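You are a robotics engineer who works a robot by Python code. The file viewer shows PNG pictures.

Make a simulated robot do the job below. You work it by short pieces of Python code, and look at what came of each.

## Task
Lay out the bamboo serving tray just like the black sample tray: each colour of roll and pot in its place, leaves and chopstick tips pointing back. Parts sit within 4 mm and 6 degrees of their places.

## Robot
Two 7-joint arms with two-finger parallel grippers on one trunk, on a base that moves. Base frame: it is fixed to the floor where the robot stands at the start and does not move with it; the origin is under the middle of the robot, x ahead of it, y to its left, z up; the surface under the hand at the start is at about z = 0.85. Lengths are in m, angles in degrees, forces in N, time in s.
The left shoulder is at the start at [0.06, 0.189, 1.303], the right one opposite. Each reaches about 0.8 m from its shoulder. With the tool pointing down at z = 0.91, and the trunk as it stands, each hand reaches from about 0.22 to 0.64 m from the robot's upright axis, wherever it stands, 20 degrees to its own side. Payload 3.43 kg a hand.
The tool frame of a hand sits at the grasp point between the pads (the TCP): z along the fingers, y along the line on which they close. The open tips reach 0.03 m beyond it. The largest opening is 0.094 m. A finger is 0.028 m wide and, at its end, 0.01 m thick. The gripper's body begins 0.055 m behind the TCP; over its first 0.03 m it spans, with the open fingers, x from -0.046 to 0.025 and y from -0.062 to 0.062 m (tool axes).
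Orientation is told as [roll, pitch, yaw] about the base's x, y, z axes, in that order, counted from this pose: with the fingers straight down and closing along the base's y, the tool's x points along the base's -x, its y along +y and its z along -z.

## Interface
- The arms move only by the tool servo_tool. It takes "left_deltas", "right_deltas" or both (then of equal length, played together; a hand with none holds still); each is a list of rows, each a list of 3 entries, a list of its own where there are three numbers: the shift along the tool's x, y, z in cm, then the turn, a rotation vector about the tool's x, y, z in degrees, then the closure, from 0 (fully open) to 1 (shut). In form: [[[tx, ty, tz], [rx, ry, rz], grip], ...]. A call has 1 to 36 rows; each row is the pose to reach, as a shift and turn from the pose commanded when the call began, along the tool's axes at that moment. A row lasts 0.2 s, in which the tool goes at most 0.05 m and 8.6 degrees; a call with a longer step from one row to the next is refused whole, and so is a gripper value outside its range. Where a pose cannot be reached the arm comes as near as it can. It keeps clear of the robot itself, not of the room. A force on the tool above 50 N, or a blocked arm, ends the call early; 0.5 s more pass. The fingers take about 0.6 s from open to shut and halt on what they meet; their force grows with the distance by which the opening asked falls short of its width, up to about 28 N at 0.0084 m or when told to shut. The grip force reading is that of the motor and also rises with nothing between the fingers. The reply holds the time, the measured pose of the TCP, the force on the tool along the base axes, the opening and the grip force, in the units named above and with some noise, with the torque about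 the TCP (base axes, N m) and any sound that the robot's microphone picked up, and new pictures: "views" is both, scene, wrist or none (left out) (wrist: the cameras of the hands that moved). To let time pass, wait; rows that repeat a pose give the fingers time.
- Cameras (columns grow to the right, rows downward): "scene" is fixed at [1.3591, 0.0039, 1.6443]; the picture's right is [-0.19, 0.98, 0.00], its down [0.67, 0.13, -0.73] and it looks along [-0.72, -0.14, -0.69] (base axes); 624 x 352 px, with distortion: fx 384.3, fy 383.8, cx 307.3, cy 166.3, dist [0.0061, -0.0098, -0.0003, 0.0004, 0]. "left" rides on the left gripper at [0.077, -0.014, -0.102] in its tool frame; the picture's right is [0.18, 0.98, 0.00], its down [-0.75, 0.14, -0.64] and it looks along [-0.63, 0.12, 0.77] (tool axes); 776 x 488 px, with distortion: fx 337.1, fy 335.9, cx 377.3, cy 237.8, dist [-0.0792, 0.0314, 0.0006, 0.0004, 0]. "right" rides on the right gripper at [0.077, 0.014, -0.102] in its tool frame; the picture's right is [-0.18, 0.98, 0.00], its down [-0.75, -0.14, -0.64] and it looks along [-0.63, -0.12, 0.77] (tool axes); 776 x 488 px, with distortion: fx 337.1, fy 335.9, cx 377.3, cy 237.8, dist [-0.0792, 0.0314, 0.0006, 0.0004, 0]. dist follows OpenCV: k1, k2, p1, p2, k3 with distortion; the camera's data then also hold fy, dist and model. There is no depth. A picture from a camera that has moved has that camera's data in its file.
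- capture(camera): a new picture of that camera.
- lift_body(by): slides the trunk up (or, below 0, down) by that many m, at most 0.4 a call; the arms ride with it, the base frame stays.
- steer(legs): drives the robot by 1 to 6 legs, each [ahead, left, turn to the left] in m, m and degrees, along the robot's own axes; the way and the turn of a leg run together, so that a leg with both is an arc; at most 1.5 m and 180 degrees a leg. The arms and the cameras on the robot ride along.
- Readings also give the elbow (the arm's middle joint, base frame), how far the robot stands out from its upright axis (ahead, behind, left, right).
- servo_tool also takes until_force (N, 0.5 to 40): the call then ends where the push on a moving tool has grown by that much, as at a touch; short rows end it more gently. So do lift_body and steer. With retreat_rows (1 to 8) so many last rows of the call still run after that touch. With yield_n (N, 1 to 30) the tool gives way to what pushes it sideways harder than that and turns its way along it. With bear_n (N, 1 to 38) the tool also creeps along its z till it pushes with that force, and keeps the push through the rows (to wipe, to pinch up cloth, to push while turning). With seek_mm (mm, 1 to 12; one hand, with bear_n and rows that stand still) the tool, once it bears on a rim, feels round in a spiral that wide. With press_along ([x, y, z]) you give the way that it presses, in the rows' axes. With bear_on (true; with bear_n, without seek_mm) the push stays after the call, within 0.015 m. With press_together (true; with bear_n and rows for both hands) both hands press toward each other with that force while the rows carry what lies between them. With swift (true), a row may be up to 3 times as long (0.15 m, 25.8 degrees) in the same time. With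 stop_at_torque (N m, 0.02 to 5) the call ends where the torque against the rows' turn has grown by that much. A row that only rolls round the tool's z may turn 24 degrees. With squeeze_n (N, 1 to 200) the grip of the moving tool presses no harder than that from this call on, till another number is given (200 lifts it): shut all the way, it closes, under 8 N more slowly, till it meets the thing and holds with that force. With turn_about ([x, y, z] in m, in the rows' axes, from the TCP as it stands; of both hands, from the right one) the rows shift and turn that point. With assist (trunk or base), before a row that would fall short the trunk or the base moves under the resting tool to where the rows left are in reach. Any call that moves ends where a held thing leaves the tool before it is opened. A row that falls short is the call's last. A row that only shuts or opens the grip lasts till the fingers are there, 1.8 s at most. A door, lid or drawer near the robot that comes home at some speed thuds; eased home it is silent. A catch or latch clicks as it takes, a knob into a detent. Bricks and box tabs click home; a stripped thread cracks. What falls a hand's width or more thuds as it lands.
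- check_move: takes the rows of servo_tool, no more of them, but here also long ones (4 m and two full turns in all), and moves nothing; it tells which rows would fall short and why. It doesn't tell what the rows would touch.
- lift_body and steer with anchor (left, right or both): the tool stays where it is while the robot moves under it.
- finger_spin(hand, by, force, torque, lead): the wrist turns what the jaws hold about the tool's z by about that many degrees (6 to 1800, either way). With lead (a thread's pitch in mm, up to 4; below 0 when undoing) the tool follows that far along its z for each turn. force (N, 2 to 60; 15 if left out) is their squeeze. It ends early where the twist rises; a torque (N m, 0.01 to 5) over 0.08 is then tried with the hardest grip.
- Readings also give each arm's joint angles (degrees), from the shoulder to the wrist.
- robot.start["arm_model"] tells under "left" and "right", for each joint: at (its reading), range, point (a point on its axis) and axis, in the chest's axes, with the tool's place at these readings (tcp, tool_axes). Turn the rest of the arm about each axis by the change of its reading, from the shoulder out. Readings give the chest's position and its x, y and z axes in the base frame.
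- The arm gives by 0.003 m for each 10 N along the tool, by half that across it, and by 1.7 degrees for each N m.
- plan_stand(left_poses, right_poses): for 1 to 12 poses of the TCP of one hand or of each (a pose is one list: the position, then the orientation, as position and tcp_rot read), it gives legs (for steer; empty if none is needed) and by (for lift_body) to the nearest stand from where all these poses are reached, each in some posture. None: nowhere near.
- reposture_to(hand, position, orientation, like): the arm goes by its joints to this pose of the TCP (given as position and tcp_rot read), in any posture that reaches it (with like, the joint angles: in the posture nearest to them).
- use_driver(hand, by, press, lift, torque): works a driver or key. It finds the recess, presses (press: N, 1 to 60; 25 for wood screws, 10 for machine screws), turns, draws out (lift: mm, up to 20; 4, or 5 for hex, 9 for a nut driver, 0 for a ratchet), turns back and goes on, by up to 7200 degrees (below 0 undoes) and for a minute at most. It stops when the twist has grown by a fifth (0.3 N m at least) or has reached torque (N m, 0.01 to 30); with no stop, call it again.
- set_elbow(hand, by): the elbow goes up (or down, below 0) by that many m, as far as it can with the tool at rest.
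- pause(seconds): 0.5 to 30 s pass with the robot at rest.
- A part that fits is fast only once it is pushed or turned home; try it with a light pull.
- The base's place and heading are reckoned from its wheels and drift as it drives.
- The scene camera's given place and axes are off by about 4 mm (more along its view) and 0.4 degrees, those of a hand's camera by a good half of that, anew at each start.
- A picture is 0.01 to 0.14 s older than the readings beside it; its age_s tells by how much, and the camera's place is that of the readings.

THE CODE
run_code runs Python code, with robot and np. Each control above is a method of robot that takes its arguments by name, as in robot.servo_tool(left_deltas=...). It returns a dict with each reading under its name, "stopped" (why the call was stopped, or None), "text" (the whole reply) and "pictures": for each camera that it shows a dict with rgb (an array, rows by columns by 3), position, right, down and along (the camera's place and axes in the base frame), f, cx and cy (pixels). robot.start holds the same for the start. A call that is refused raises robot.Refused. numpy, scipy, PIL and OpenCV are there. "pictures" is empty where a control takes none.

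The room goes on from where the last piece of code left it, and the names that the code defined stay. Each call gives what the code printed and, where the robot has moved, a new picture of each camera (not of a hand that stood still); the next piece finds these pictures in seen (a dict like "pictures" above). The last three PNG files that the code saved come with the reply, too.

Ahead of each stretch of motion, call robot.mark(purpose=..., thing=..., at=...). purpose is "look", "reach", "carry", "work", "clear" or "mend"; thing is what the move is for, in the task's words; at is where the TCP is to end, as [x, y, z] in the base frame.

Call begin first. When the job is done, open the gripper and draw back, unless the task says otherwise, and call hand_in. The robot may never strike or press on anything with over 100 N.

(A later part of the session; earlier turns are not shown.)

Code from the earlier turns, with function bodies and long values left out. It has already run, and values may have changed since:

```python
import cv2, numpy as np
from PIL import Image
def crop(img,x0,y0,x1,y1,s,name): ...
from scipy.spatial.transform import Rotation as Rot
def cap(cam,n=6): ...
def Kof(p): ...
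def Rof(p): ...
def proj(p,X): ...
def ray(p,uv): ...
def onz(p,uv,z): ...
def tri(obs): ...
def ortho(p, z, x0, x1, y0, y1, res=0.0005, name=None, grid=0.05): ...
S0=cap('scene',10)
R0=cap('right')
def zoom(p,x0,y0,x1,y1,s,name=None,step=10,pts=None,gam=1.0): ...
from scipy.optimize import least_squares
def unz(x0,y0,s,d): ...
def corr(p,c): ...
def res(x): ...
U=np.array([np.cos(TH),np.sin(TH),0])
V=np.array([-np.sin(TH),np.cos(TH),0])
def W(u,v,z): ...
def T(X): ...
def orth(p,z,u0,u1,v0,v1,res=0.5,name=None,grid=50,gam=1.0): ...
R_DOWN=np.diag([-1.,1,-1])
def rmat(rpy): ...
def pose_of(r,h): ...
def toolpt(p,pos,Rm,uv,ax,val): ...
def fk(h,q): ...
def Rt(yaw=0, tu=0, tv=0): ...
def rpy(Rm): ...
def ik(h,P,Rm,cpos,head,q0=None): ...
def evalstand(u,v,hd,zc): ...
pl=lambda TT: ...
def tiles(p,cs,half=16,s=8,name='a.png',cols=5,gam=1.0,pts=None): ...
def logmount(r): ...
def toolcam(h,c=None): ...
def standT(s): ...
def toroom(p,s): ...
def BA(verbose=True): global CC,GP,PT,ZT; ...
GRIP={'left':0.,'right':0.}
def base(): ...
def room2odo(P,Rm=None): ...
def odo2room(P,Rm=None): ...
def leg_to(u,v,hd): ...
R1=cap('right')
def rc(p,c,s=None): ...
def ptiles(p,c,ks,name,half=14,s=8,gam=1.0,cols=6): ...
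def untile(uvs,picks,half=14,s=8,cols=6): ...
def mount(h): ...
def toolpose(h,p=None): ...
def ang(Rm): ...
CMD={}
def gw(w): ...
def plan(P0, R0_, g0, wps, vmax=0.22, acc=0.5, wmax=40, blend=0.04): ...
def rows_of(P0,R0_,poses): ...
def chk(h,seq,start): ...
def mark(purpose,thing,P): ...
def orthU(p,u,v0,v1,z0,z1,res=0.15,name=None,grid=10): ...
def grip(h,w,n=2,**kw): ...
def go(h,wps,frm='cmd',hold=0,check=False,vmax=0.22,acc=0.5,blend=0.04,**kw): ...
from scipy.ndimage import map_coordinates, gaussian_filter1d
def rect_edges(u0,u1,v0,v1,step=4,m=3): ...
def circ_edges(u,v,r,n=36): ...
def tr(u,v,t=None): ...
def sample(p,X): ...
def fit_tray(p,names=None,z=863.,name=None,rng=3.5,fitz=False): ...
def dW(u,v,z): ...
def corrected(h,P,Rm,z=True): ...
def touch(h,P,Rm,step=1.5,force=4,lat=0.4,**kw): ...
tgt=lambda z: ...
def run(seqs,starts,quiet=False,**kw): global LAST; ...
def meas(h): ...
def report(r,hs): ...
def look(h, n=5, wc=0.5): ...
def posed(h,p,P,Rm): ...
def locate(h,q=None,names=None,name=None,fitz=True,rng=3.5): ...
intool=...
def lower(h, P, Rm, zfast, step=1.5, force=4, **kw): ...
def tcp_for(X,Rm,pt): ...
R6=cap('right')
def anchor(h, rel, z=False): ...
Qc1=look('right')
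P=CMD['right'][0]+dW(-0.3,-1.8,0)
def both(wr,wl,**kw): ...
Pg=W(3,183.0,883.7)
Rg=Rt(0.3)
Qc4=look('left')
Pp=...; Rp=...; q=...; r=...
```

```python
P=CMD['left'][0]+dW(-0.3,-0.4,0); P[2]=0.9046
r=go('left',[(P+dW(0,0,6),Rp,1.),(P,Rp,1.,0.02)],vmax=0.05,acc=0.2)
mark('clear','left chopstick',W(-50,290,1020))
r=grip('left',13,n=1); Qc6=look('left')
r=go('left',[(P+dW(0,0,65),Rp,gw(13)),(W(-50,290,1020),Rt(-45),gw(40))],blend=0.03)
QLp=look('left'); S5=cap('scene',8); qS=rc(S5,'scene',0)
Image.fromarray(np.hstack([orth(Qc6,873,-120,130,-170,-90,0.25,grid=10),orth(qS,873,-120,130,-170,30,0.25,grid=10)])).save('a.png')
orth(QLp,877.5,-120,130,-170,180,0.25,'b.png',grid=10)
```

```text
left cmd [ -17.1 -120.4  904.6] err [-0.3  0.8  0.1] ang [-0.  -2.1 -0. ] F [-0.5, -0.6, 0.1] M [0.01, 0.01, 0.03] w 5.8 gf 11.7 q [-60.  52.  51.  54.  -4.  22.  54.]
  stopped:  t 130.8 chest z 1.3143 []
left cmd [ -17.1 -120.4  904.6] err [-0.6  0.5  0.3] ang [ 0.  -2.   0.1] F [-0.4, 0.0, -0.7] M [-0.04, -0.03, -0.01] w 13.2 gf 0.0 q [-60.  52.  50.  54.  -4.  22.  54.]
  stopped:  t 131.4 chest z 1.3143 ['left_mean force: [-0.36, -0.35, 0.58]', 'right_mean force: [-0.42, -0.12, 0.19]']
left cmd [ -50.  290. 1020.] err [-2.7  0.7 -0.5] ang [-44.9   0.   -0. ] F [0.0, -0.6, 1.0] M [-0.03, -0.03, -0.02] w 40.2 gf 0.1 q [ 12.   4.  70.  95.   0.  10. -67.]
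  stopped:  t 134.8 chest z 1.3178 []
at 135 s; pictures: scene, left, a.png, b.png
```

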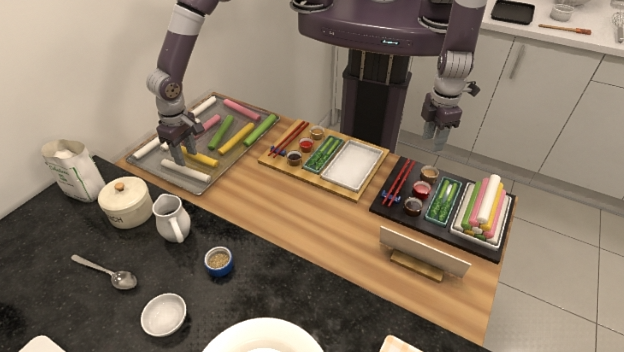

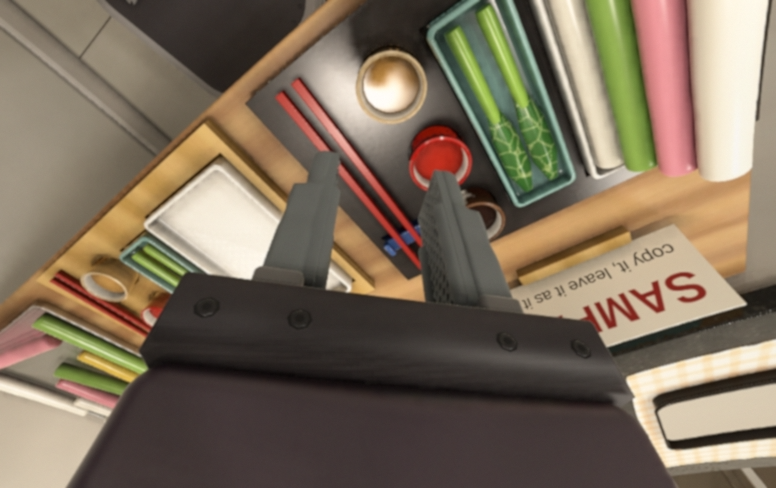

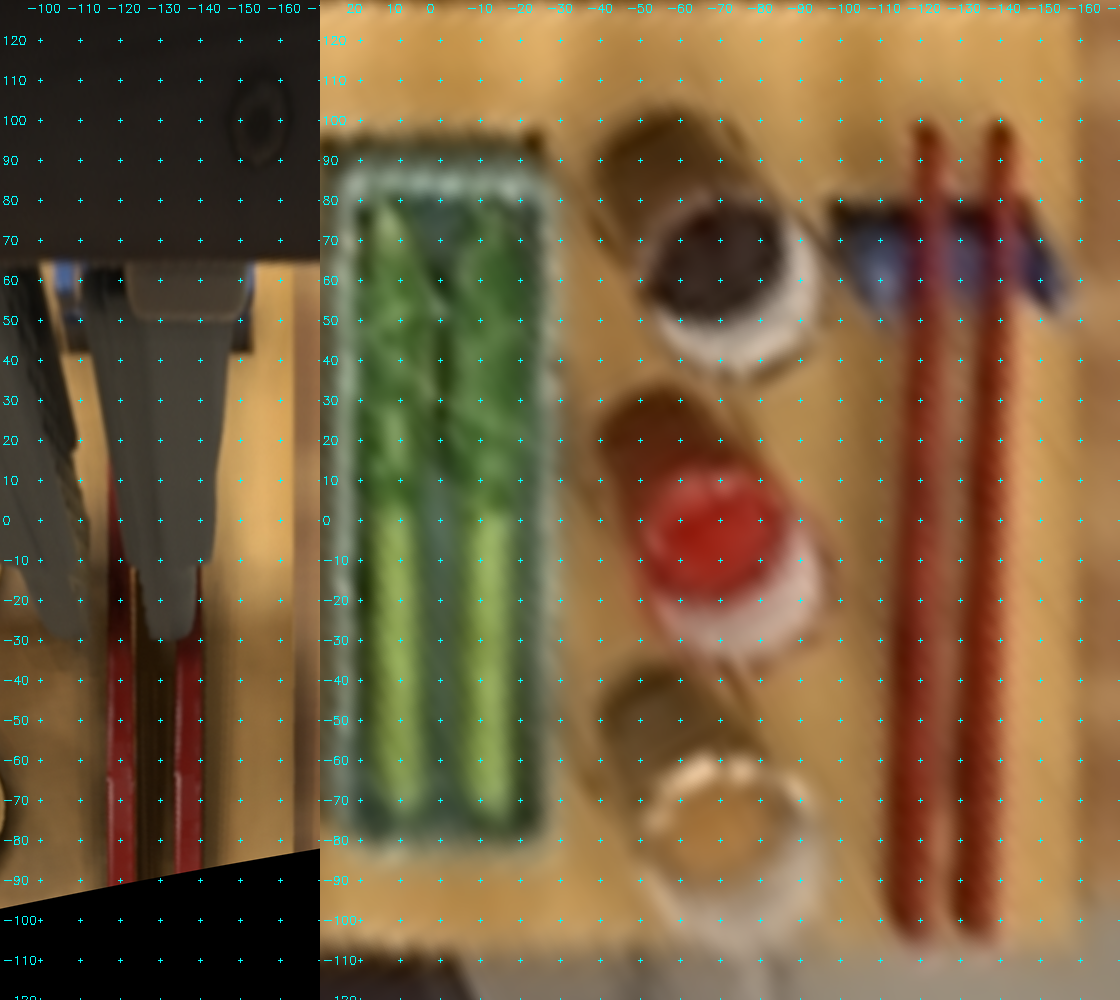

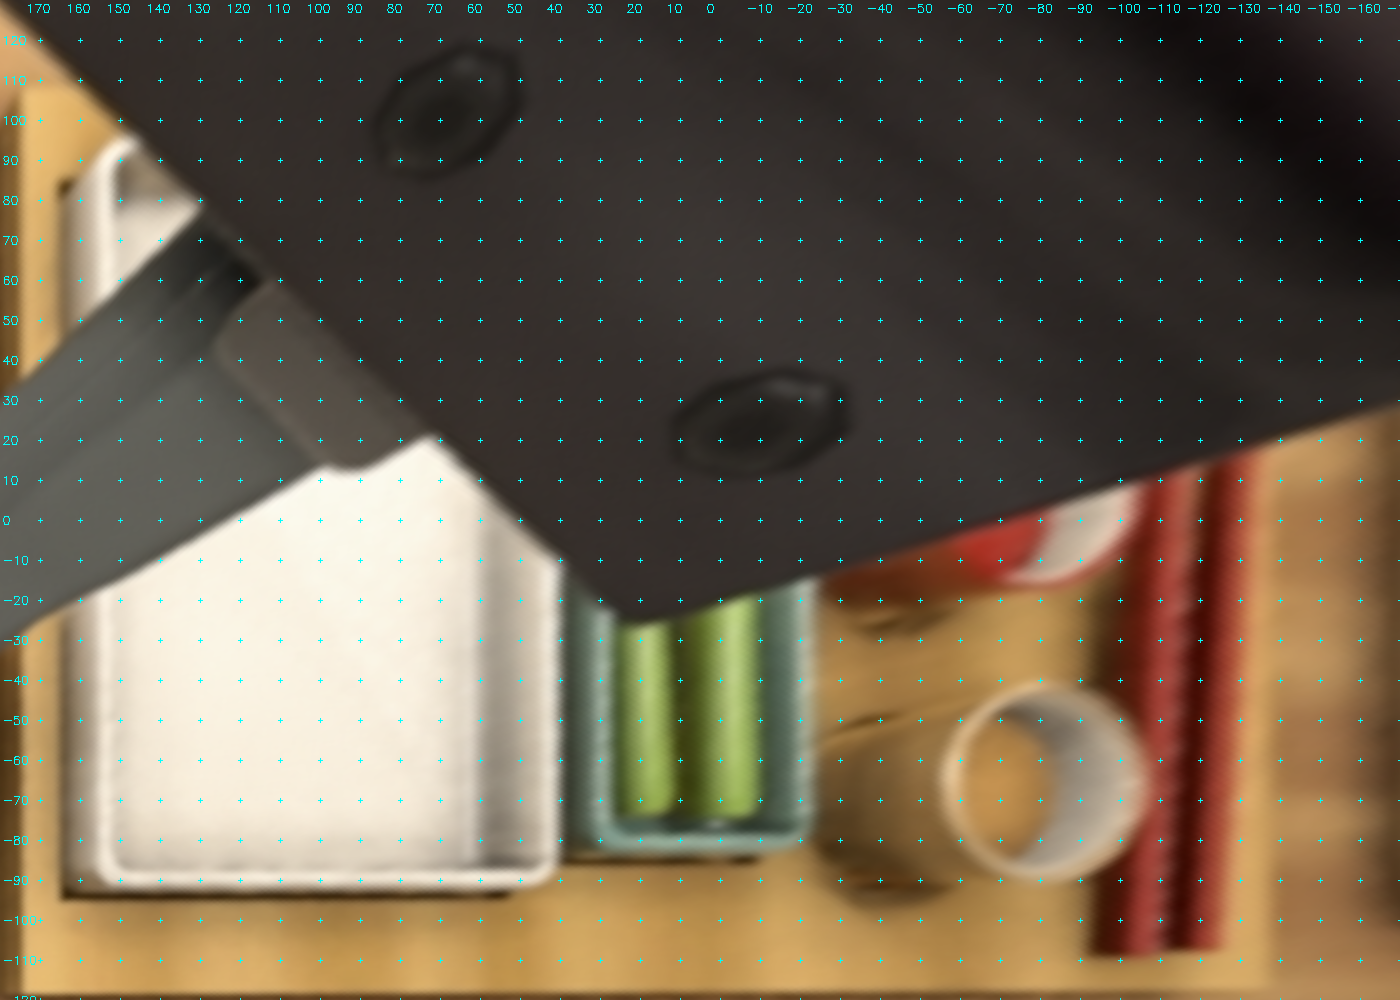

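```python
Image.fromarray(np.hstack([orth(QLp,868,-130,-40,195,290,0.2,grid=10),orth(QLp,868,-140,-50,-175,-80,0.2,grid=10)])).save('a.png')
from scipy.spatial import ConvexHull
def rollpts(x,L=168.,a=12.,b=11.5,f=2.0):
    u,v,z,yaw=x[:4]; pitch=x[4] if len(x)>4 else 0.
    th=np.linspace(0,2*np.pi,48,endpoint=False); pts=[]
    for s,dr in((L/2-f,0),(L/2-0.3*f,0.3*f),(L/2,f)):
        for sg in(-1,1): pts.append(np.c_[np.full_like(th,sg*s),(a-dr)*np.cos(th),(b-dr)*np.sin(th)])
    p=np.vstack(pts)@Rot.from_euler('yz',[pitch,yaw],degrees=True).as_matrix().T+[u,v,z]; return W(*p.T)
def pin(q,X):
    c=(X-q['position'])@Rof(q).T; return c[:,:2]/c[:,2:]
def topix(q,n): return proj(q,q['position']+np.c_[n,np.ones(len(n))]@Rof(q))
def handmask(q,h,w):
    m=np.zeros(q['rgb'].shape[:2],np.uint8); tc=toolcam(h)
    boxes=[(-16,16,s*(w/2-1),s*(w/2+11.5),3,31) for s in(1,-1)]+[(-19,19,s*(w/2-3),s*(w/2+17),-56,7) for s in(1,-1)]+[(-10,26,-49,49,-80,-54)]
    for b in boxes:
        g=np.linspace(0,1,6); P=np.array([(b[0]+(b[1]-b[0])*i,b[2]+(b[3]-b[2])*j,b[4]+(b[5]-b[4])*k) for i in g for j in g for k in g])*1e-3
        cv2.fillConvexPoly(m,cv2.convexHull(proj(tc,P).astype(np.int32)),1)
    m[400:]=1; return cv2.dilate(m,np.ones((5,5),np.uint8))
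def outline(q,x,step=3.0,**k):
    n=pin(q,rollpts(x,**k)); hv=n[ConvexHull(n).vertices]; hv=np.vstack([hv,hv[:1]]); d=np.r_[0,np.cumsum(np.linalg.norm(np.diff(hv,axis=0),axis=1))]
    s=np.arange(0,d[-1],step/q['f']); p=np.c_[np.interp(s,d,hv[:,0]),np.interp(s,d,hv[:,1])]; t=np.roll(p,-1,0)-np.roll(p,1,0); t/=np.linalg.norm(t,axis=1,keepdims=True)
    return p,np.c_[t[:,1],-t[:,0]]
def fit_roll(views,x0,sig=(5,5,0.4,4),rngs=(6,3,2),name=None,**k):
    x=np.array(x0,float); x0=x.copy()
    for rng in rngs:
        obs=[]
        for q,m in views:
            p,nn=outline(q,x,step=2.5,**k); d=np.arange(-rng-1.5,rng+1.51,0.25); uv=topix(q,(p[:,None]+nn[:,None]*d[None,:,None]/q['f']).reshape(-1,2)).reshape(len(p),-1,2)
            H,Wd=q['rgb'].shape[:2]; ok=((uv[...,0]>1)&(uv[...,0]<Wd-2)&(uv[...,1]>1)&(uv[...,1]<H-2)).all(1)&(np.abs(p).max(1)<1.4)
            ui=np.clip(uv.round().astype(int),0,[Wd-1,H-1]); ok&=~(m[ui[...,1],ui[...,0]]>0).any(1)
            if not ok.any(): continue
            lab=cv2.cvtColor(q['rgb'].astype(np.float32)/255,cv2.COLOR_RGB2Lab)*np.array([0.45,1,1.3],np.float32)
            c=np.stack([map_coordinates(lab[...,i],[uv[...,1],uv[...,0]],order=1,mode='nearest') for i in range(3)],-1)
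            g=np.linalg.norm(gaussian_filter1d(c,3,axis=1,order=1),axis=2)*np.exp(-(d/(2*rng))**2); j=np.argmax(g[:,5:-5],1)+5; ok&=(j>5)&(j<len(d)-6)&(g[np.arange(len(p)),j]>0.25)
            if ok.sum()>5: obs.append((q,(p+nn*d[j][:,None]/q['f'])[ok],nn[ok]))
        def res(y):
            r=[]; X=rollpts(y[:-1],**k)
            for q,e,nn in obs: r+=list(((e*nn).sum(1)-(pin(q,X)@nn.T).max(0))*q['f']-y[-1])
            return np.r_[r,(y[:-1]-x0)/np.array(sig)*2,y[-1]*2]
        s=least_squares(res,np.r_[x,0],loss='cauchy',f_scale=0.7); x=s.x[:-1]
    ims=[]
    for q,e,nn in obs:
        p,_=outline(q,x,**k); uv=topix(q,p); ee=topix(q,e); lo=np.maximum(ee.min(0)-15,0).astype(int); hi=np.minimum(ee.max(0)+15,q['rgb'].shape[1::-1]).astype(int); sc=min(4,440/max(hi-lo))
        im=cv2.resize(q['rgb'][lo[1]:hi[1],lo[0]:hi[0]],None,fx=sc,fy=sc,interpolation=cv2.INTER_CUBIC); im=np.ascontiguousarray(im)
        for a,b in (uv-lo+.5)*sc-.5:
            if abs(a)<2000 and abs(b)<2000: cv2.circle(im,(int(round(a)),int(round(b))),1,(0,0,255),-1)
        pad=np.zeros((450,450,3),np.uint8); pad[:im.shape[0],:im.shape[1]]=im[:450,:450]; ims.append(pad)
    if name: Image.fromarray(np.hstack(ims)).save(name)
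    return x,dict(n=len(s.fun),mad=round(float(np.median(np.abs(s.fun))),2),grow=round(s.x[-1],2)),ims
Qw=look('right'); mW=handmask(Qw,'right',40); m94=handmask(R0,'right',94)
ROLL=dict(wa=(270,-317,864,-85.2),y2=(203,-340,864,-89.6),g2=(73,-344,864,15),y1=(75,-279,864,0),g1=(1,-240,864,2),p1=(99,-407,864,-1.3),wb=(149,-451,864,1.3),wc=(17,-492,864,-0.6),wd=(219,-490,864,0),p2=(-62,-363,864,-99))
vs=[(rc(R0,'right',0),m94),(rc(R1,'right',1),m94),(rc(R6,'right',2),m94)]
for k in ROLL:
    x,i,_=fit_roll(vs,ROLL[k],sig=(5,5,2,4)); print(k,x.round(1),i); ROLL[k]=x
x,i,_=fit_roll([(Qw,mW)],np.r_[ROLL['wa'][:2],864,ROLL['wa'][3]],sig=(5,5,1,4),name='b.png'); print(x.round(1),i,T(Qw['tool'][0]),T(CMD['right'][0]))
orth(Qw,864,220,320,-430,-200,0.2,'c.png',grid=10)
```

```text
wa [ 262.5 -317.6  872.7  -85.2] {'n': 160, 'mad': 0.42, 'grow': np.float64(-1.39)}
y2 [ 203.2 -341.4  863.9  -90.3] {'n': 305, 'mad': 0.33, 'grow': np.float64(-0.55)}
g2 [  72.9 -344.9  863.2   17.1] {'n': 354, 'mad': 0.23, 'grow': np.float64(-0.6)}
y1 [  73.8 -280.2  863.9    0.9] {'n': 350, 'mad': 0.5, 'grow': np.float64(-0.46)}
g1 [   1.5 -240.1  857.5    3.8] {'n': 334, 'mad': 0.67, 'grow': np.float64(-0.15)}
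p1 [  96.9 -407.9  864.1   -1.8] {'n': 332, 'mad': 0.24, 'grow': np.float64(-0.53)}
wb [ 147.9 -447.5  874.6    3.1] {'n': 206, 'mad': 0.37, 'grow': np.float64(-0.32)}
wc [  12.1 -483.5  886.6   -3.3] {'n': 274, 'mad': 0.74, 'grow': np.float64(-0.38)}
wd [ 219.3 -491.4  864.7   -0.1] {'n': 79, 'mad': 0.42, 'grow': np.float64(-0.18)}
p2 [ -60.2 -363.5  857.7  -98.4] {'n': 286, 'mad': 0.47, 'grow': np.float64(-0.01)}
[ 265.1 -319.7  862.   -85.8] {'n': 234, 'mad': 0.16, 'grow': np.float64(0.18)} [ 269.44634398 -291.17022724  957.9796955 ] [ 268. -292.  958.]
at 135 s; pictures: a.png, b.png, c.png
```

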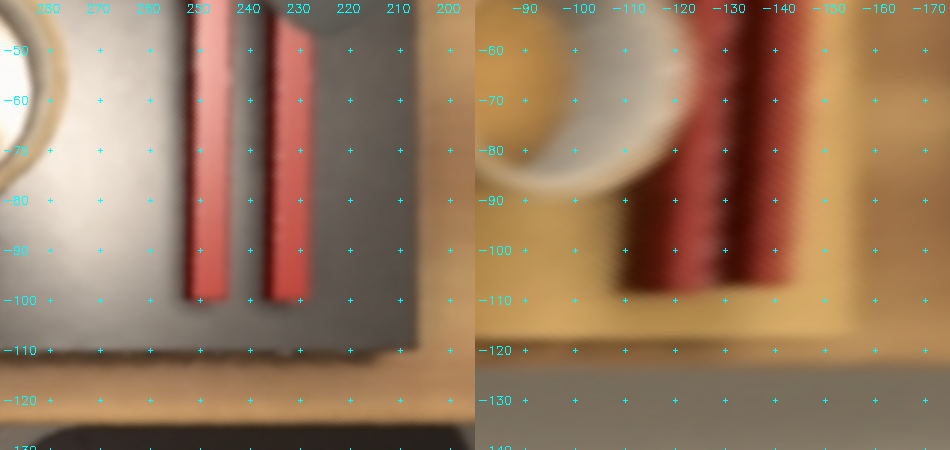

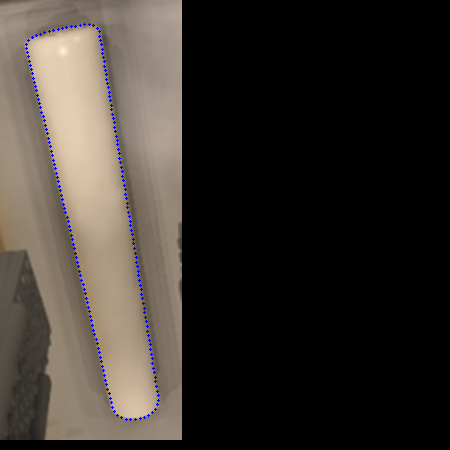

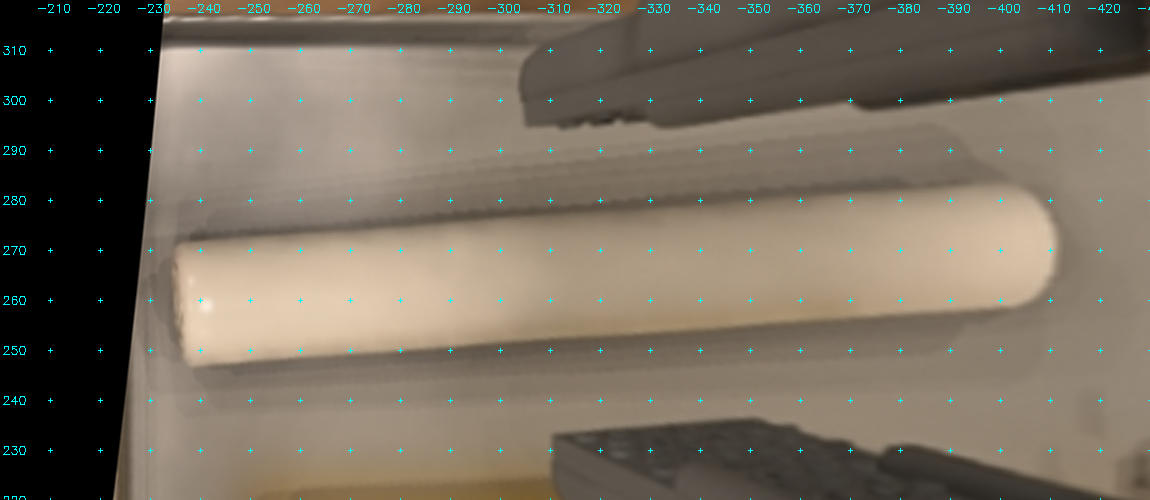

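```python
DV=96.4; ZF=863.3; ZR=877.5
SLOT=[(DV+39,874.8),(DV+13,874.8),(DV-13,874.8),(DV-39,874.8),(DV+26,894.1),(DV,894.1),(DV-26,894.1),(DV+13,913.4),(DV-13,913.4),(DV,932.7)]
def clearance(v,z,phi,others,d=4.,o=2.3):
    ph=np.radians(phi); b=np.array([-np.sin(ph),np.cos(ph)]); c=np.array([np.cos(ph),np.sin(ph)]); pts=[]
    for sg in(1,-1):
        for (c0,c1,b0,b1) in((12,22+o,-d,25-d),(10,27+o,25-d,70)):
            t=np.linspace(0,1,40)
            for A,B in(((c0,b0),(c1,b0)),((c1,b0),(c1,b1)),((c0,b0),(c0,b1))): pts.append(np.outer(sg*(A[0]+(B[0]-A[0])*t),c)+np.outer(A[1]+(B[1]-A[1])*t,b))
    p=np.vstack(pts)+[v,z]; m=(p[:,1]-ZF).min()
    for (a,e) in others: m=min(m,(np.hypot(p[:,0]-a,p[:,1]-e)-11.9).min())
    for a0,a1,zt in((96.9+53.5,96.9+57.7,ZR),(96.9-57.7,96.9-53.5,ZR),(22,26,875.8)):
        dx=np.maximum(a0-p[:,0],p[:,0]-a1); dz=p[:,1]-zt; m=min(m,np.where((dx<0)&(dz<0),np.maximum(dx,dz),np.hypot(np.maximum(dx,0),np.maximum(dz,0))).min())
    return m
def minH(v,z,phi,others,marg=0.7,**k):
    for H in np.arange(0,20,0.25):
        if clearance(v,z+H,phi,others,**k)>=marg: return H
    return 20
for d in(4,3):
  print('d',d)
  for i,(v,z) in enumerate(SLOT): print(i,[(phi,minH(v,z,phi,SLOT[:i],d=d)) for phi in(0,10,14,18,22,26,28,30,32)])
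for L_ in(164,166,168,170): print(L_,fit_roll([(Qw,mW)],[265,-319,863.8,-85.8],sig=(5,5,.1,4),L=L_)[:2])
```

```text
d 4
0 [(0, np.float64(7.5)), (10, np.float64(5.0)), (14, np.float64(4.0)), (18, np.float64(3.0)), (22, np.float64(2.25)), (26, np.float64(3.5)), (28, np.float64(4.25)), (30, np.float64(5.0)), (32, np.float64(5.5))]
1 [(0, np.float64(16.5)), (10, np.float64(12.5)), (14, np.float64(10.75)), (18, np.float64(9.25)), (22, np.float64(7.5)), (26, np.float64(6.0)), (28, np.float64(5.0)), (30, np.float64(5.0)), (32, np.float64(5.5))]
2 [(0, np.float64(16.5)), (10, np.float64(12.5)), (14, np.float64(10.75)), (18, np.float64(9.25)), (22, np.float64(7.5)), (26, np.float64(6.0)), (28, np.float64(5.0)), (30, np.float64(5.0)), (32, np.float64(5.5))]
3 [(0, np.float64(16.5)), (10, np.float64(12.5)), (14, np.float64(12.25)), (18, np.float64(13.75)), (22, np.float64(15.25)), (26, np.float64(17.0)), (28, np.float64(17.75)), (30, np.float64(18.75)), (32, np.float64(19.75))]
4 [(0, np.float64(0.0)), (10, np.float64(0.0)), (14, np.float64(1.25)), (18, np.float64(2.5)), (22, np.float64(4.0)), (26, np.float64(5.75)), (28, np.float64(6.5)), (30, np.float64(7.5)), (32, np.float64(8.5))]
5 [(0, np.float64(16.5)), (10, np.float64(12.5)), (14, np.float64(10.75)), (18, np.float64(9.25)), (22, np.float64(7.5)), (26, np.float64(6.0)), (28, np.float64(6.5)), (30, np.float64(7.5)), (32, np.float64(8.5))]
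6 [(0, np.float64(16.5)), (10, np.float64(12.5)), (14, np.float64(10.75)), (18, np.float64(9.25)), (22, np.float64(7.5)), (26, np.float64(6.0)), (28, np.float64(6.5)), (30, np.float64(7.5)), (32, np.float64(8.5))]
7 [(0, np.float64(0.0)), (10, np.float64(0.0)), (14, np.float64(1.25)), (18, np.float64(2.5)), (22, np.float64(4.0)), (26, np.float64(5.75)), (28, np.float64(6.5)), (30, np.float64(7.5)), (32, np.float64(8.5))]
8 [(0, np.float64(16.5)), (10, np.float64(12.5)), (14, np.float64(10.75)), (18, np.float64(9.25)), (22, np.float64(7.5)), (26, np.float64(6.0)), (28, np.float64(6.5)), (30, np.float64(7.5)), (32, np.float64(8.5))]
9 [(0, np.float64(0.0)), (10, np.float64(0.0)), (14, np.float64(1.25)), (18, np.float64(2.5)), (22, np.float64(4.0)), (26, np.float64(5.75)), (28, np.float64(6.5)), (30, np.float64(7.5)), (32, np.float64(8.5))]
d 3
0 [(0, np.float64(6.5)), (10, np.float64(4.0)), (14, np.float64(3.0)), (18, np.float64(1.75)), (22, np.float64(1.25)), (26, np.float64(2.75)), (28, np.float64(3.5)), (30, np.float64(4.0)), (32, np.float64(4.75))]
1 [(0, np.float64(15.5)), (10, np.float64(11.5)), (14, np.float64(9.75)), (18, np.float64(8.0)), (22, np.float64(6.5)), (26, np.float64(4.75)), (28, np.float64(4.0)), (30, np.float64(4.0)), (32, np.float64(4.75))]
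2 [(0, np.float64(15.5)), (10, np.float64(11.5)), (14, np.float64(9.75)), (18, np.float64(8.0)), (22, np.float64(6.5)), (26, np.float64(4.75)), (28, np.float64(4.0)), (30, np.float64(4.0)), (32, np.float64(4.75))]
3 [(0, np.float64(15.5)), (10, np.float64(11.5)), (14, np.float64(11.25)), (18, np.float64(12.5)), (22, np.float64(14.25)), (26, np.float64(15.75)), (28, np.float64(16.75)), (30, np.float64(17.5)), (32, np.float64(18.5))]
4 [(0, np.float64(0.0)), (10, np.float64(0.0)), (14, np.float64(0.25)), (18, np.float64(1.5)), (22, np.float64(3.0)), (26, np.float64(4.5)), (28, np.float64(5.5)), (30, np.float64(6.25)), (32, np.float64(7.25))]
5 [(0, np.float64(15.5)), (10, np.float64(11.5)), (14, np.float64(9.75)), (18, np.float64(8.0)), (22, np.float64(6.5)), (26, np.float64(4.75)), (28, np.float64(5.5)), (30, np.float64(6.25)), (32, np.float64(7.25))]
6 [(0, np.float64(15.5)), (10, np.float64(11.5)), (14, np.float64(9.75)), (18, np.float64(8.0)), (22, np.float64(6.5)), (26, np.float64(4.75)), (28, np.float64(5.5)), (30, np.float64(6.25)), (32, np.float64(7.25))]
7 [(0, np.float64(0.0)), (10, np.float64(0.0)), (14, np.float64(0.25)), (18, np.float64(1.5)), (22, np.float64(3.0)), (26, np.float64(4.5)), (28, np.float64(5.5)), (30, np.float64(6.25)), (32, np.float64(7.25))]
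8 [(0, np.float64(15.5)), (10, np.float64(11.5)), (14, np.float64(9.75)), (18, np.float64(8.0)), (22, np.float64(6.5)), (26, np.float64(4.75)), (28, np.float64(5.5)), (30, np.float64(6.25)), (32, np.float64(7.25))]
9 [(0, np.float64(0.0)), (10, np.float64(0.0)), (14, np.float64(0.25)), (18, np.float64(1.5)), (22, np.float64(3.0)), (26, np.float64(4.5)), (28, np.float64(5.5)), (30, np.float64(6.25)), (32, np.float64(7.25))]
164 (array([ 265.16039933, -317.88448339,  863.80712915,  -85.75928513]), {'n': 238, 'mad': 0.14, 'grow': np.float64(0.41)})
166 (array([ 265.14386284, -318.66160802,  863.79843536,  -85.96039264]), {'n': 235, 'mad': 0.17, 'grow': np.float64(0.19)})
168 (array([ 265.11225008, -319.60996351,  863.7982408 ,  -86.22431547]), {'n': 233, 'mad': 0.3, 'grow': np.float64(0.08)})
170 (array([ 265.18114367, -320.61181931,  863.7992646 ,  -86.22243591]), {'n': 231, 'mad': 0.2, 'grow': np.float64(0.06)})
at 135 s; pictures: none, as the robot has not moved
```

```python
RL=165.
def pick(x,w=34,thing='roll',via=None,off=(1.2,0.8,0.3),lean=0):
    Rg=Rt(x[3],tu=lean); Pg=tcp_for(W(x[0]-off[0],x[1]-off[1],863.8-off[2]),Rg,(0,0,26.3)); up=-Rg[:,2]*1e-3
    mark('reach',thing,Pg)
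    r=go('right',(via or [])+[(Pg+up*42,Rg,gw(w)),(Pg+up*10,Rg,gw(w),0.1),(Pg,Rg,gw(w),0.04)],blend=0.022)
    return Pg,Rg
def inhand(q,w,x0=None,name=None,sig=(3,1,1.5,1,1)):
    # the held roll in the tool's frame, told as if the tool stood upright at the table's origin
    p=posed('right',q['raw'],W(0,0,1000),Rt(0)); x0=[0,0,1000-26.3,0,0] if x0 is None else x0
    x,i,_=fit_roll([(p,handmask(p,'right',w))],x0,sig=sig,name=name,L=RL); print('in hand',(x-[0,0,1000,0,0]).round(2),i); return x-[0,0,1000,0,0]
def carry(thing,v,z,phi,H,u=0.5,hov=20,off=(0.8,0.9,0.5),zc=None):
    global Pp,Rp
    Rp=Rt(0,tu=phi); Pp=tcp_for(W(u-off[0],v-off[1],z+H-off[2]),Rp,(0,0,26.3)); P,Rg=CMD['right']
    mark('carry',thing,Pp); zc=zc or max(T(Pp)[2]+hov+25,955)
    a=P.copy(); a[2]=0.955; b=Pp.copy(); b[2]=zc*1e-3
    return go('right',[(a,Rg,1.),(b,Rp,1.),(Pp+dW(0,0,hov),Rp,1.,0.08)],blend=0.028)
def heldpos(q,ih):
    P,Rm=q['tool']; X=P+Rm@np.array([-ih[0],ih[1],-ih[2]])*1e-3; ax=Rm@R_DOWN@Rot.from_euler('yz',[ih[4],ih[3]],degrees=True).as_matrix()[:,0]
    print('held roll at',T(X).round(1),'yaw %.2f rise %.2f'%(np.degrees(np.arctan2(ax@V,ax@U)),np.degrees(np.arcsin(ax[2])))); return T(X)
Pg,Rg=pick([265.1,-318.3,863.8,-85.9],thing='white roll',off=(1.4,0.8,0.3))
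r=grip('right',None,n=1,squeeze_n=10); Qg=look('right'); wr=r['right_gripper_width']*1e3
if 20<wr<27:
    ih0=inhand(Qg,wr)
    r=carry('white roll',DV+38,874.8,22,1.5)
    q=look('right'); ih=inhand(q,wr,name='b.png'); heldpos(q,ih)
    Image.fromarray(np.hstack([orth(q,877.5,-110,110,20,175,0.25,grid=10),orth(q,863,-110,110,20,175,0.25,grid=10)])).save('a.png')
    qL=look('left',4); orth(qL,896,-110,40,60,175,0.2,'c.png',grid=10)
```

```text
right cmd [ 263.7 -319.1  889.8] err [2.6 1.1 2.2] ang [-85.9   0.2   0.2] F [-0.4, -1.0, 0.4] M [0.03, -0.05, -0.02] w 34.3 gf 0.1 q [ 26.  95. -13.  61.   0.  38.  70.]
  stopped:  t 137.1 chest z 1.3178 []
right cmd [ 263.7 -319.1  889.8] err [1.9 1.6 2.2] ang [-86.    0.2  -0.1] F [-1.0, 0.5, 3.3] M [0.01, -0.03, 0.0] w 24.6 gf 8.7 q [ 26.  95. -13.  61.  -0.  37.  70.]
  stopped:  t 138.8 chest z 1.3179 ['left_mean force: [0.16, 0.14, -0.11]', 'right_mean force: [-0.05, -0.1, 0.45]']
in hand [ -0.     0.1  -26.3    0.26   0.01] {'n': 134, 'mad': 0.28, 'grow': np.float64(0.07)}
right cmd [ -0.3 123.6 920.2] err [ 2.2 -0.2  1.4] ang [-0.2 -0.  21.8] F [-0.2, 0.2, -0.8] M [-0.02, -0.02, -0.01] w 24.6 gf 8.3 q [-34.  38.  63.  71. 117.  17. -71.]
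  stopped:  t 143.5 chest z 1.3156 []
in hand [ -0.01   0.29 -26.32   0.49  -0.01] {'n': 127, 'mad': 0.39, 'grow': np.float64(0.08)}
held roll at [  0.8 133.6 896.6] yaw 0.36 rise 0.17
at 144 s; pictures: scene, right, b.png, a.png, c.png
```

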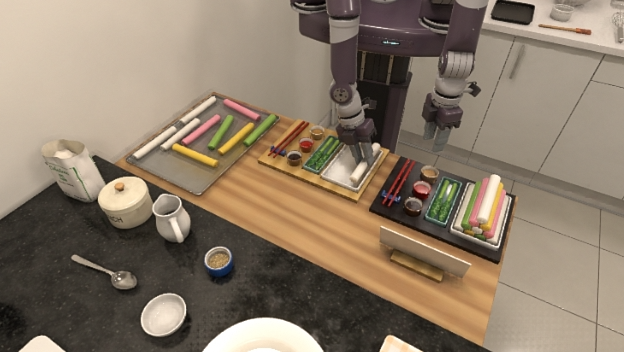

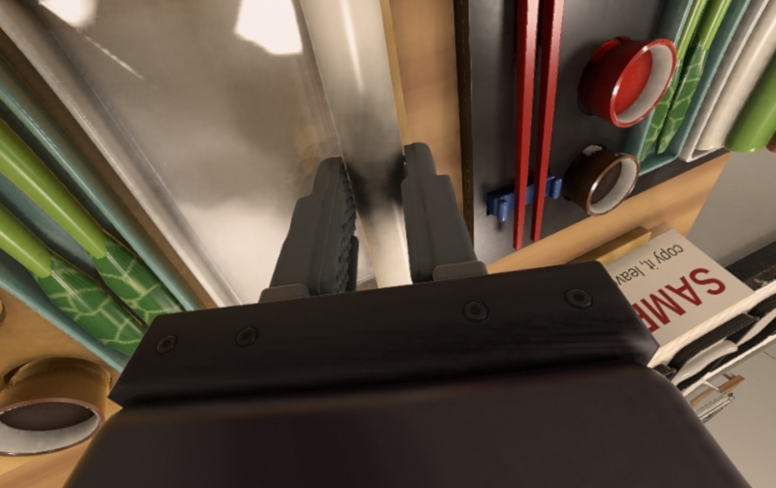

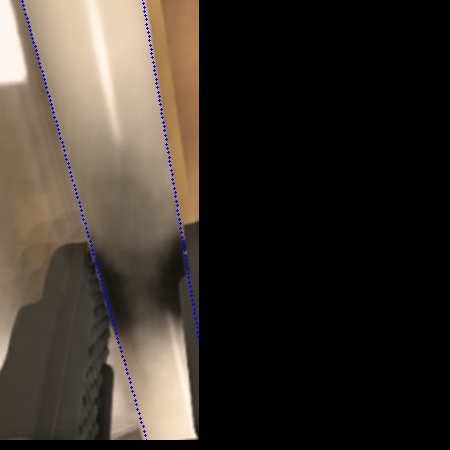

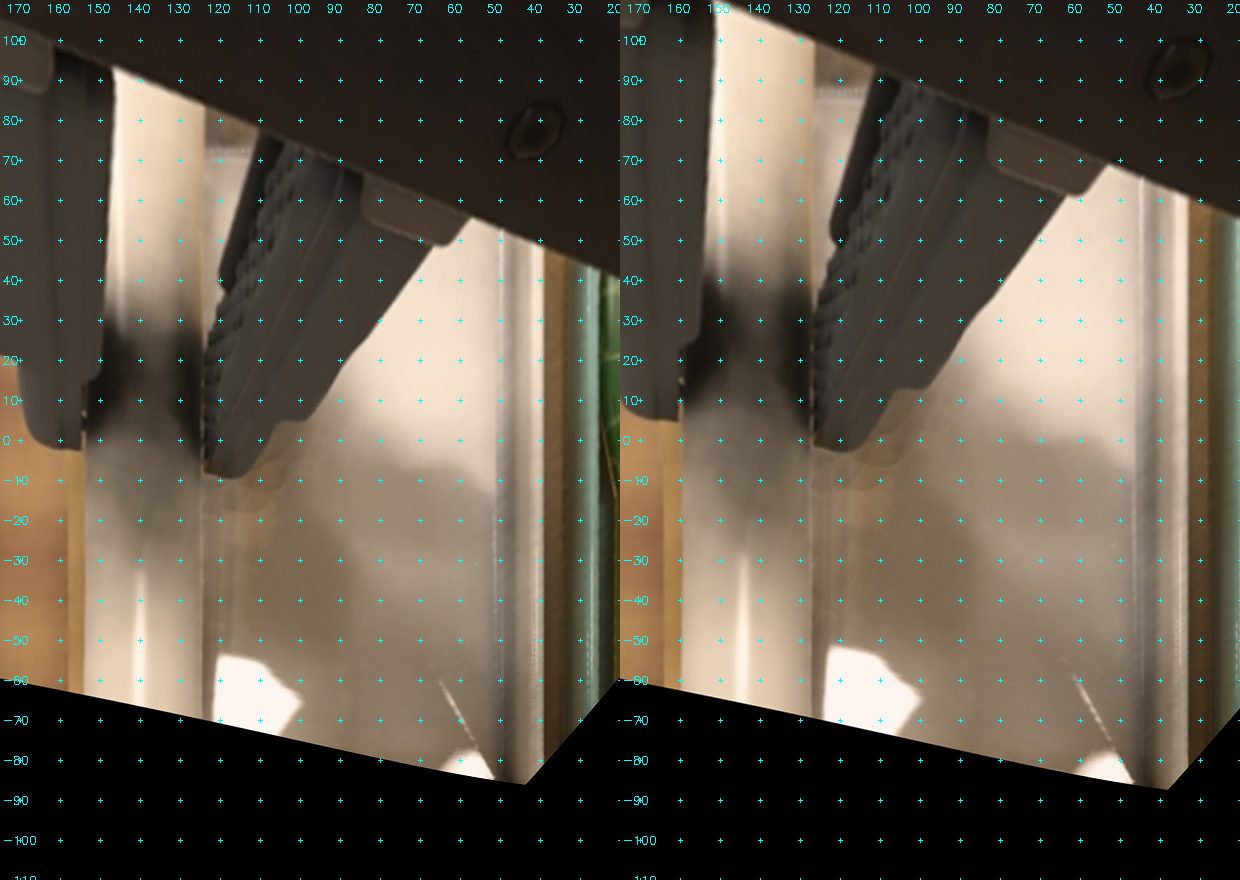

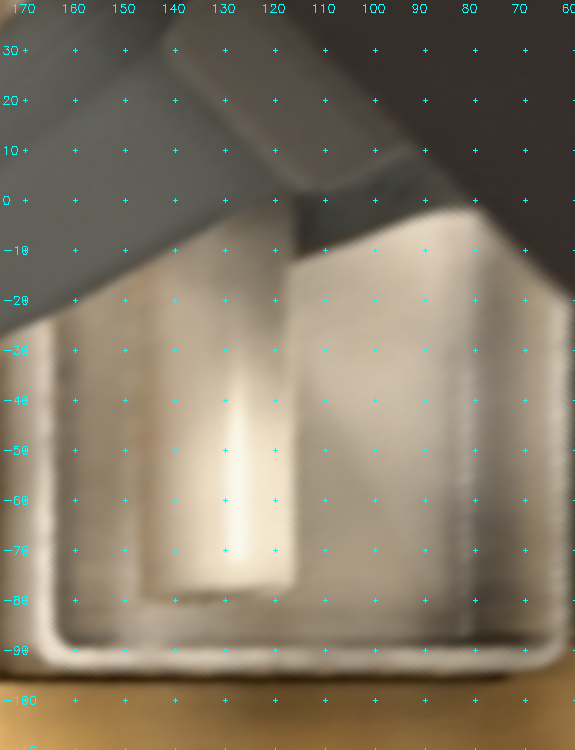

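```python
P=CMD['right'][0]+dW(-1.3,0.4,0); P[2]=0.8935
r=lower('right',P,Rp,903,step=1.2,force=2.5)
Qa0=look('right'); qL0=look('left',4)
mark('clear','white roll',P+dW(0,-20,60))
r=grip('right',29.5,n=3)
Qa1=look('right'); qL1=look('left',4)
for q,w in((Qa0,24.6),(Qa1,29.5)):
    ih=inhand(q,w,sig=(3,6,1,2,.5),name='b.png'); heldpos(q,ih)
Image.fromarray(np.hstack([orth(qL0,875,-110,0,90,175,0.2,grid=10),orth(qL1,875,-110,0,90,175,0.2,grid=10)])).save('a.png')
Image.fromarray(np.hstack([orth(Qa0,875,-80,60,30,175,0.25,grid=10),orth(Qa1,875,-80,60,30,175,0.25,grid=10)])).save('c.png')
```

```text
right cmd [ -1.6 124.  899.4] err [ 2.5  1.2 -0. ] ang [-0.2 -0.  21.8] F [-0.8, -1.0, 0.1] M [-0.04, 0.01, -0.01] w 24.6 gf 8.1 q [-35.  42.  64.  66. 118.  18. -73.]
  stopped: stopped in row 10 (right hand): the force on the tool changed by as much as was asked; the t 146.0 chest z 1.3156 []
right cmd [ -1.6 124.  899.4] err [3.  0.5 0.4] ang [-0.2  0.  21.8] F [-0.1, 0.9, -0.4] M [0.01, -0.02, 0.0] w 29.3 gf 0.1 q [-35.  42.  64.  66. 118.  18. -72.]
  stopped:  t 147.0 chest z 1.3156 ['left_mean force: [0.17, -0.1, -0.15]', 'right_mean force: [0.09, -0.09, -0.1]']
in hand [ -0.     0.34 -26.29   0.7    0.  ] {'n': 135, 'mad': 0.35, 'grow': np.float64(0.03)}
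held roll at [ -0.4 134.8 875.1] yaw 0.57 rise 0.25
in hand [ -0.    -1.63 -26.29  -0.76  -0.  ] {'n': 143, 'mad': 0.32, 'grow': np.float64(0.03)}
held roll at [ -0.1 132.6 874.6] yaw -0.78 rise -0.33
at 147 s; pictures: scene, right, b.png, a.png, c.png
```

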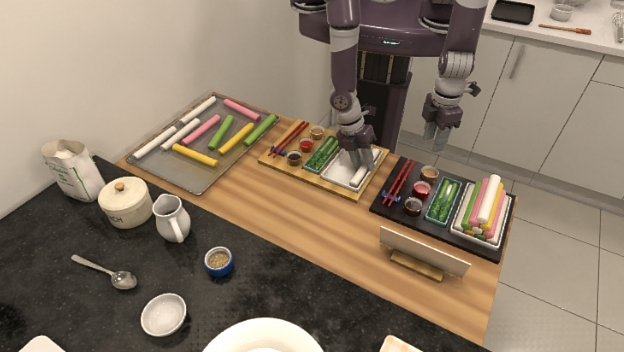

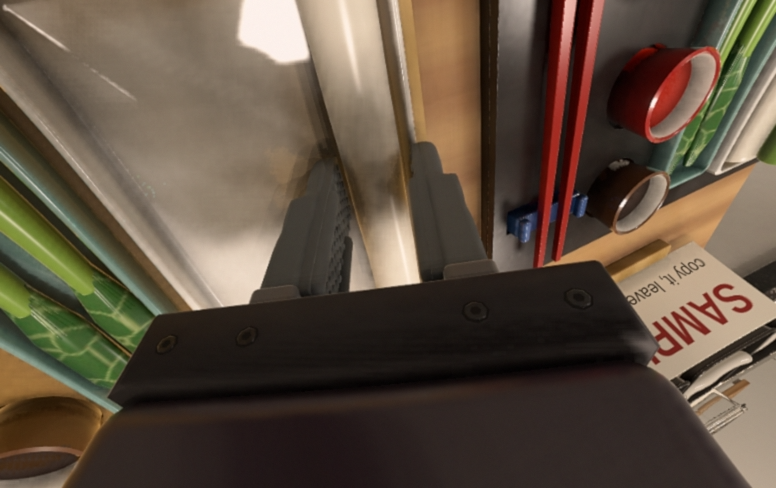

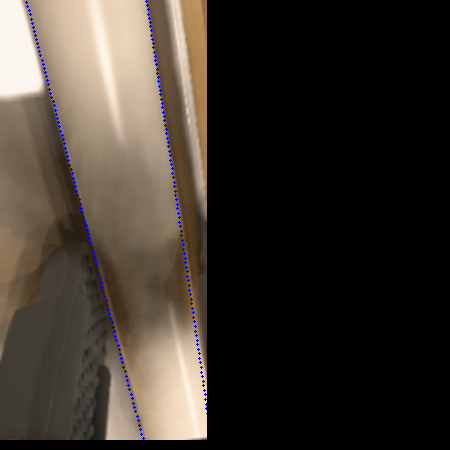

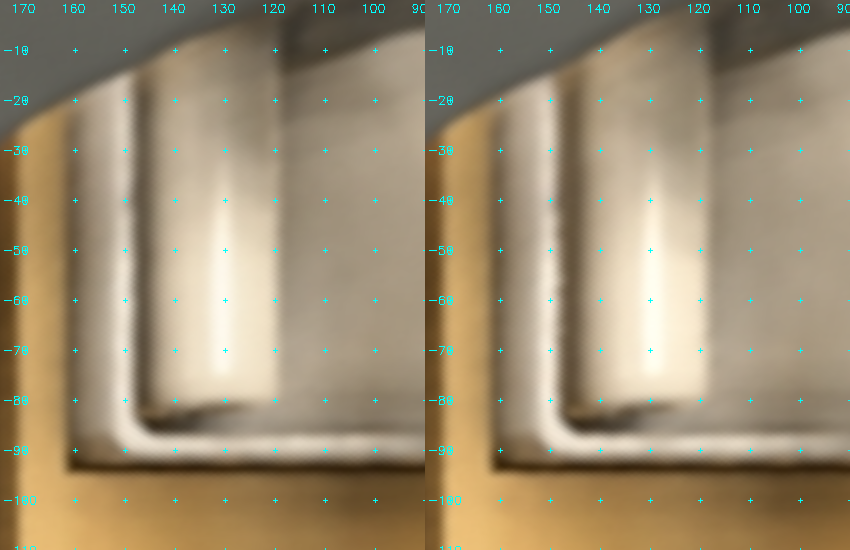

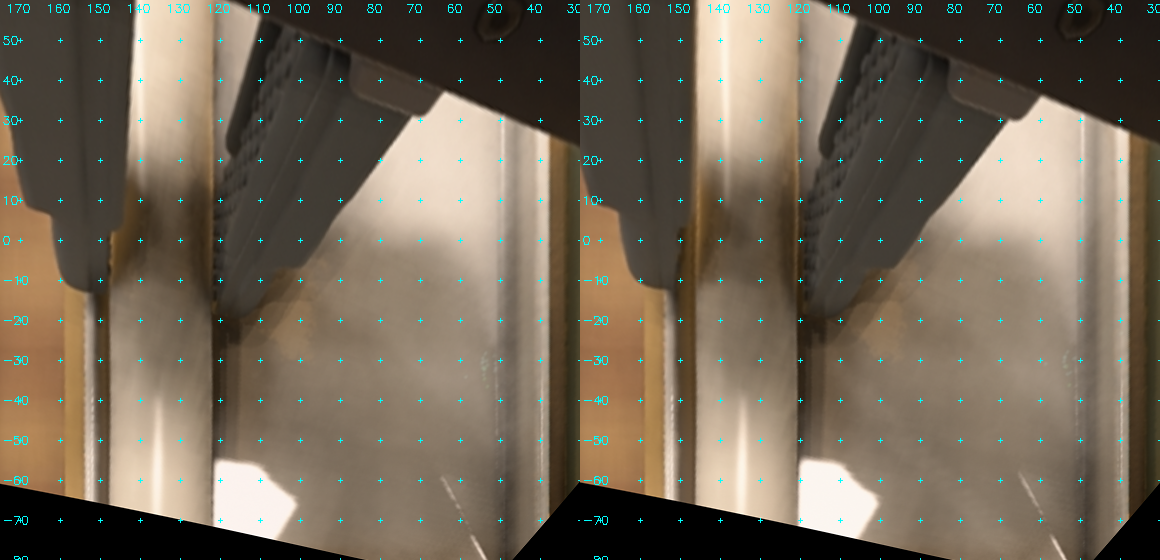

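```python
ROLL=dict(wa=(265,-318,864,-85.5),y2=(203,-341,864,-90),g2=(73,-344.5,864,17),y1=(74,-280,864,0.9),g1=(1,-239,864,2),p1=(97,-408,864,-1.8),wb=(149,-451,864,1.3),wc=(17,-492,864,-0.6),wd=(219,-491,864,0),p2=(-62,-363,864,-98.4))
vsets=dict(R0=[(rc(R0,'right',0),m94)],R1=[(rc(R1,'right',1),m94)],R6=[(rc(R6,'right',2),m94)],Qw=[(Qw,mW)],S=[(rc(S0,'scene',0),np.zeros((352,624),np.uint8))])
ims=[]
for k in ROLL:
    out=[]
    for n,v in vsets.items():
        try:
            x,i,_=fit_roll(v,ROLL[k],sig=(5,5,.05,4),rngs=(4,2,2) if n!='S' else (1.5,1.5),L=RL)
            if i['n']>40: out.append('%s %.1f %.1f %.1f (%d)'%(n,x[0],x[1],x[3],i['n']))
        except Exception as e: pass
    x,i,im=fit_roll(vsets['R0']+vsets['R1']+vsets['R6'],ROLL[k],sig=(5,5,.05,4),rngs=(4,2,2),L=RL); ROLL[k]=x; ims.append(im[0])
    print(k,x.round(1),i['mad'],'|',' ; '.join(out))
Image.fromarray(cv2.resize(np.vstack([np.hstack(ims[:5]),np.hstack(ims[5:])]),None,fx=.7,fy=.7,interpolation=cv2.INTER_AREA)).save('a.png')
```

```text
wa [ 267.3 -318.   864.   -87.2] 0.33 | R6 267.1 -317.8 -86.8 (108) ; Qw 265.2 -318.2 -85.7 (238) ; S 264.2 -320.6 -85.5 (52)
y2 [ 203.  -341.1  864.   -90. ] 0.34 | R0 204.2 -340.2 -90.0 (93) ; R1 202.1 -341.4 -90.0 (101) ; R6 203.0 -341.1 -90.0 (117) ; Qw 200.0 -340.7 -92.5 (64) ; S 199.4 -343.8 -89.5 (49)
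g2 [  73.1 -344.6  864.    17.3] 0.3 | R0 74.9 -343.7 17.1 (111) ; R1 72.5 -344.8 17.9 (110) ; R6 72.8 -345.0 16.7 (138) ; Qw 72.4 -344.3 17.0 (179) ; S 70.2 -346.9 16.5 (42)
y1 [  75.  -280.2  864.     0.5] 0.32 | R0 76.8 -279.6 0.9 (107) ; R1 75.0 -280.3 1.8 (111) ; R6 74.1 -280.5 0.2 (136) ; Qw 72.5 -281.0 0.9 (181) ; S 69.2 -282.8 -0.3 (46)
g1 [  -0.3 -241.1  864.     2.5] 0.33 | R0 0.9 -240.2 2.7 (129) ; R1 -0.7 -241.1 2.6 (127) ; R6 -0.5 -241.6 2.5 (86) ; S -0.2 -242.2 2.1 (44)
p1 [  96.4 -407.9  864.    -1.8] 0.25 | R0 97.5 -407.5 -1.9 (92) ; R1 95.3 -408.4 -1.7 (101) ; R6 97.0 -408.0 -1.8 (145) ; Qw 93.9 -409.7 -1.8 (109) ; S 96.8 -410.0 -1.7 (47)
wb [ 148.5 -451.2  864.     3.7] 0.46 | R1 151.0 -452.5 1.5 (82) ; R6 148.5 -450.8 3.0 (127) ; S 147.4 -448.5 0.6 (47)
wc [  17.8 -492.6  864.    -2.9] 0.87 | R0 19.4 -491.8 -0.4 (119) ; R1 16.2 -494.0 -0.4 (85) ; R6 16.7 -492.3 -0.8 (105) ; Qw 7.7 -496.2 -0.5 (48) ; S 17.0 -493.7 -0.6 (43)
wd [ 218.9 -491.6  864.    -0. ] 0.42 | R1 228.2 -491.7 0.2 (42) ; S 218.3 -491.8 -0.1 (47)
p2 [ -61.7 -363.   864.   -98.3] 0.46 | R0 -61.1 -362.7 -98.4 (150) ; R1 -62.6 -363.5 -98.4 (140) ; Qw -65.0 -364.7 -99.2 (73) ; S -64.4 -363.8 -98.4 (41)
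at 147 s; pictures: a.png
```

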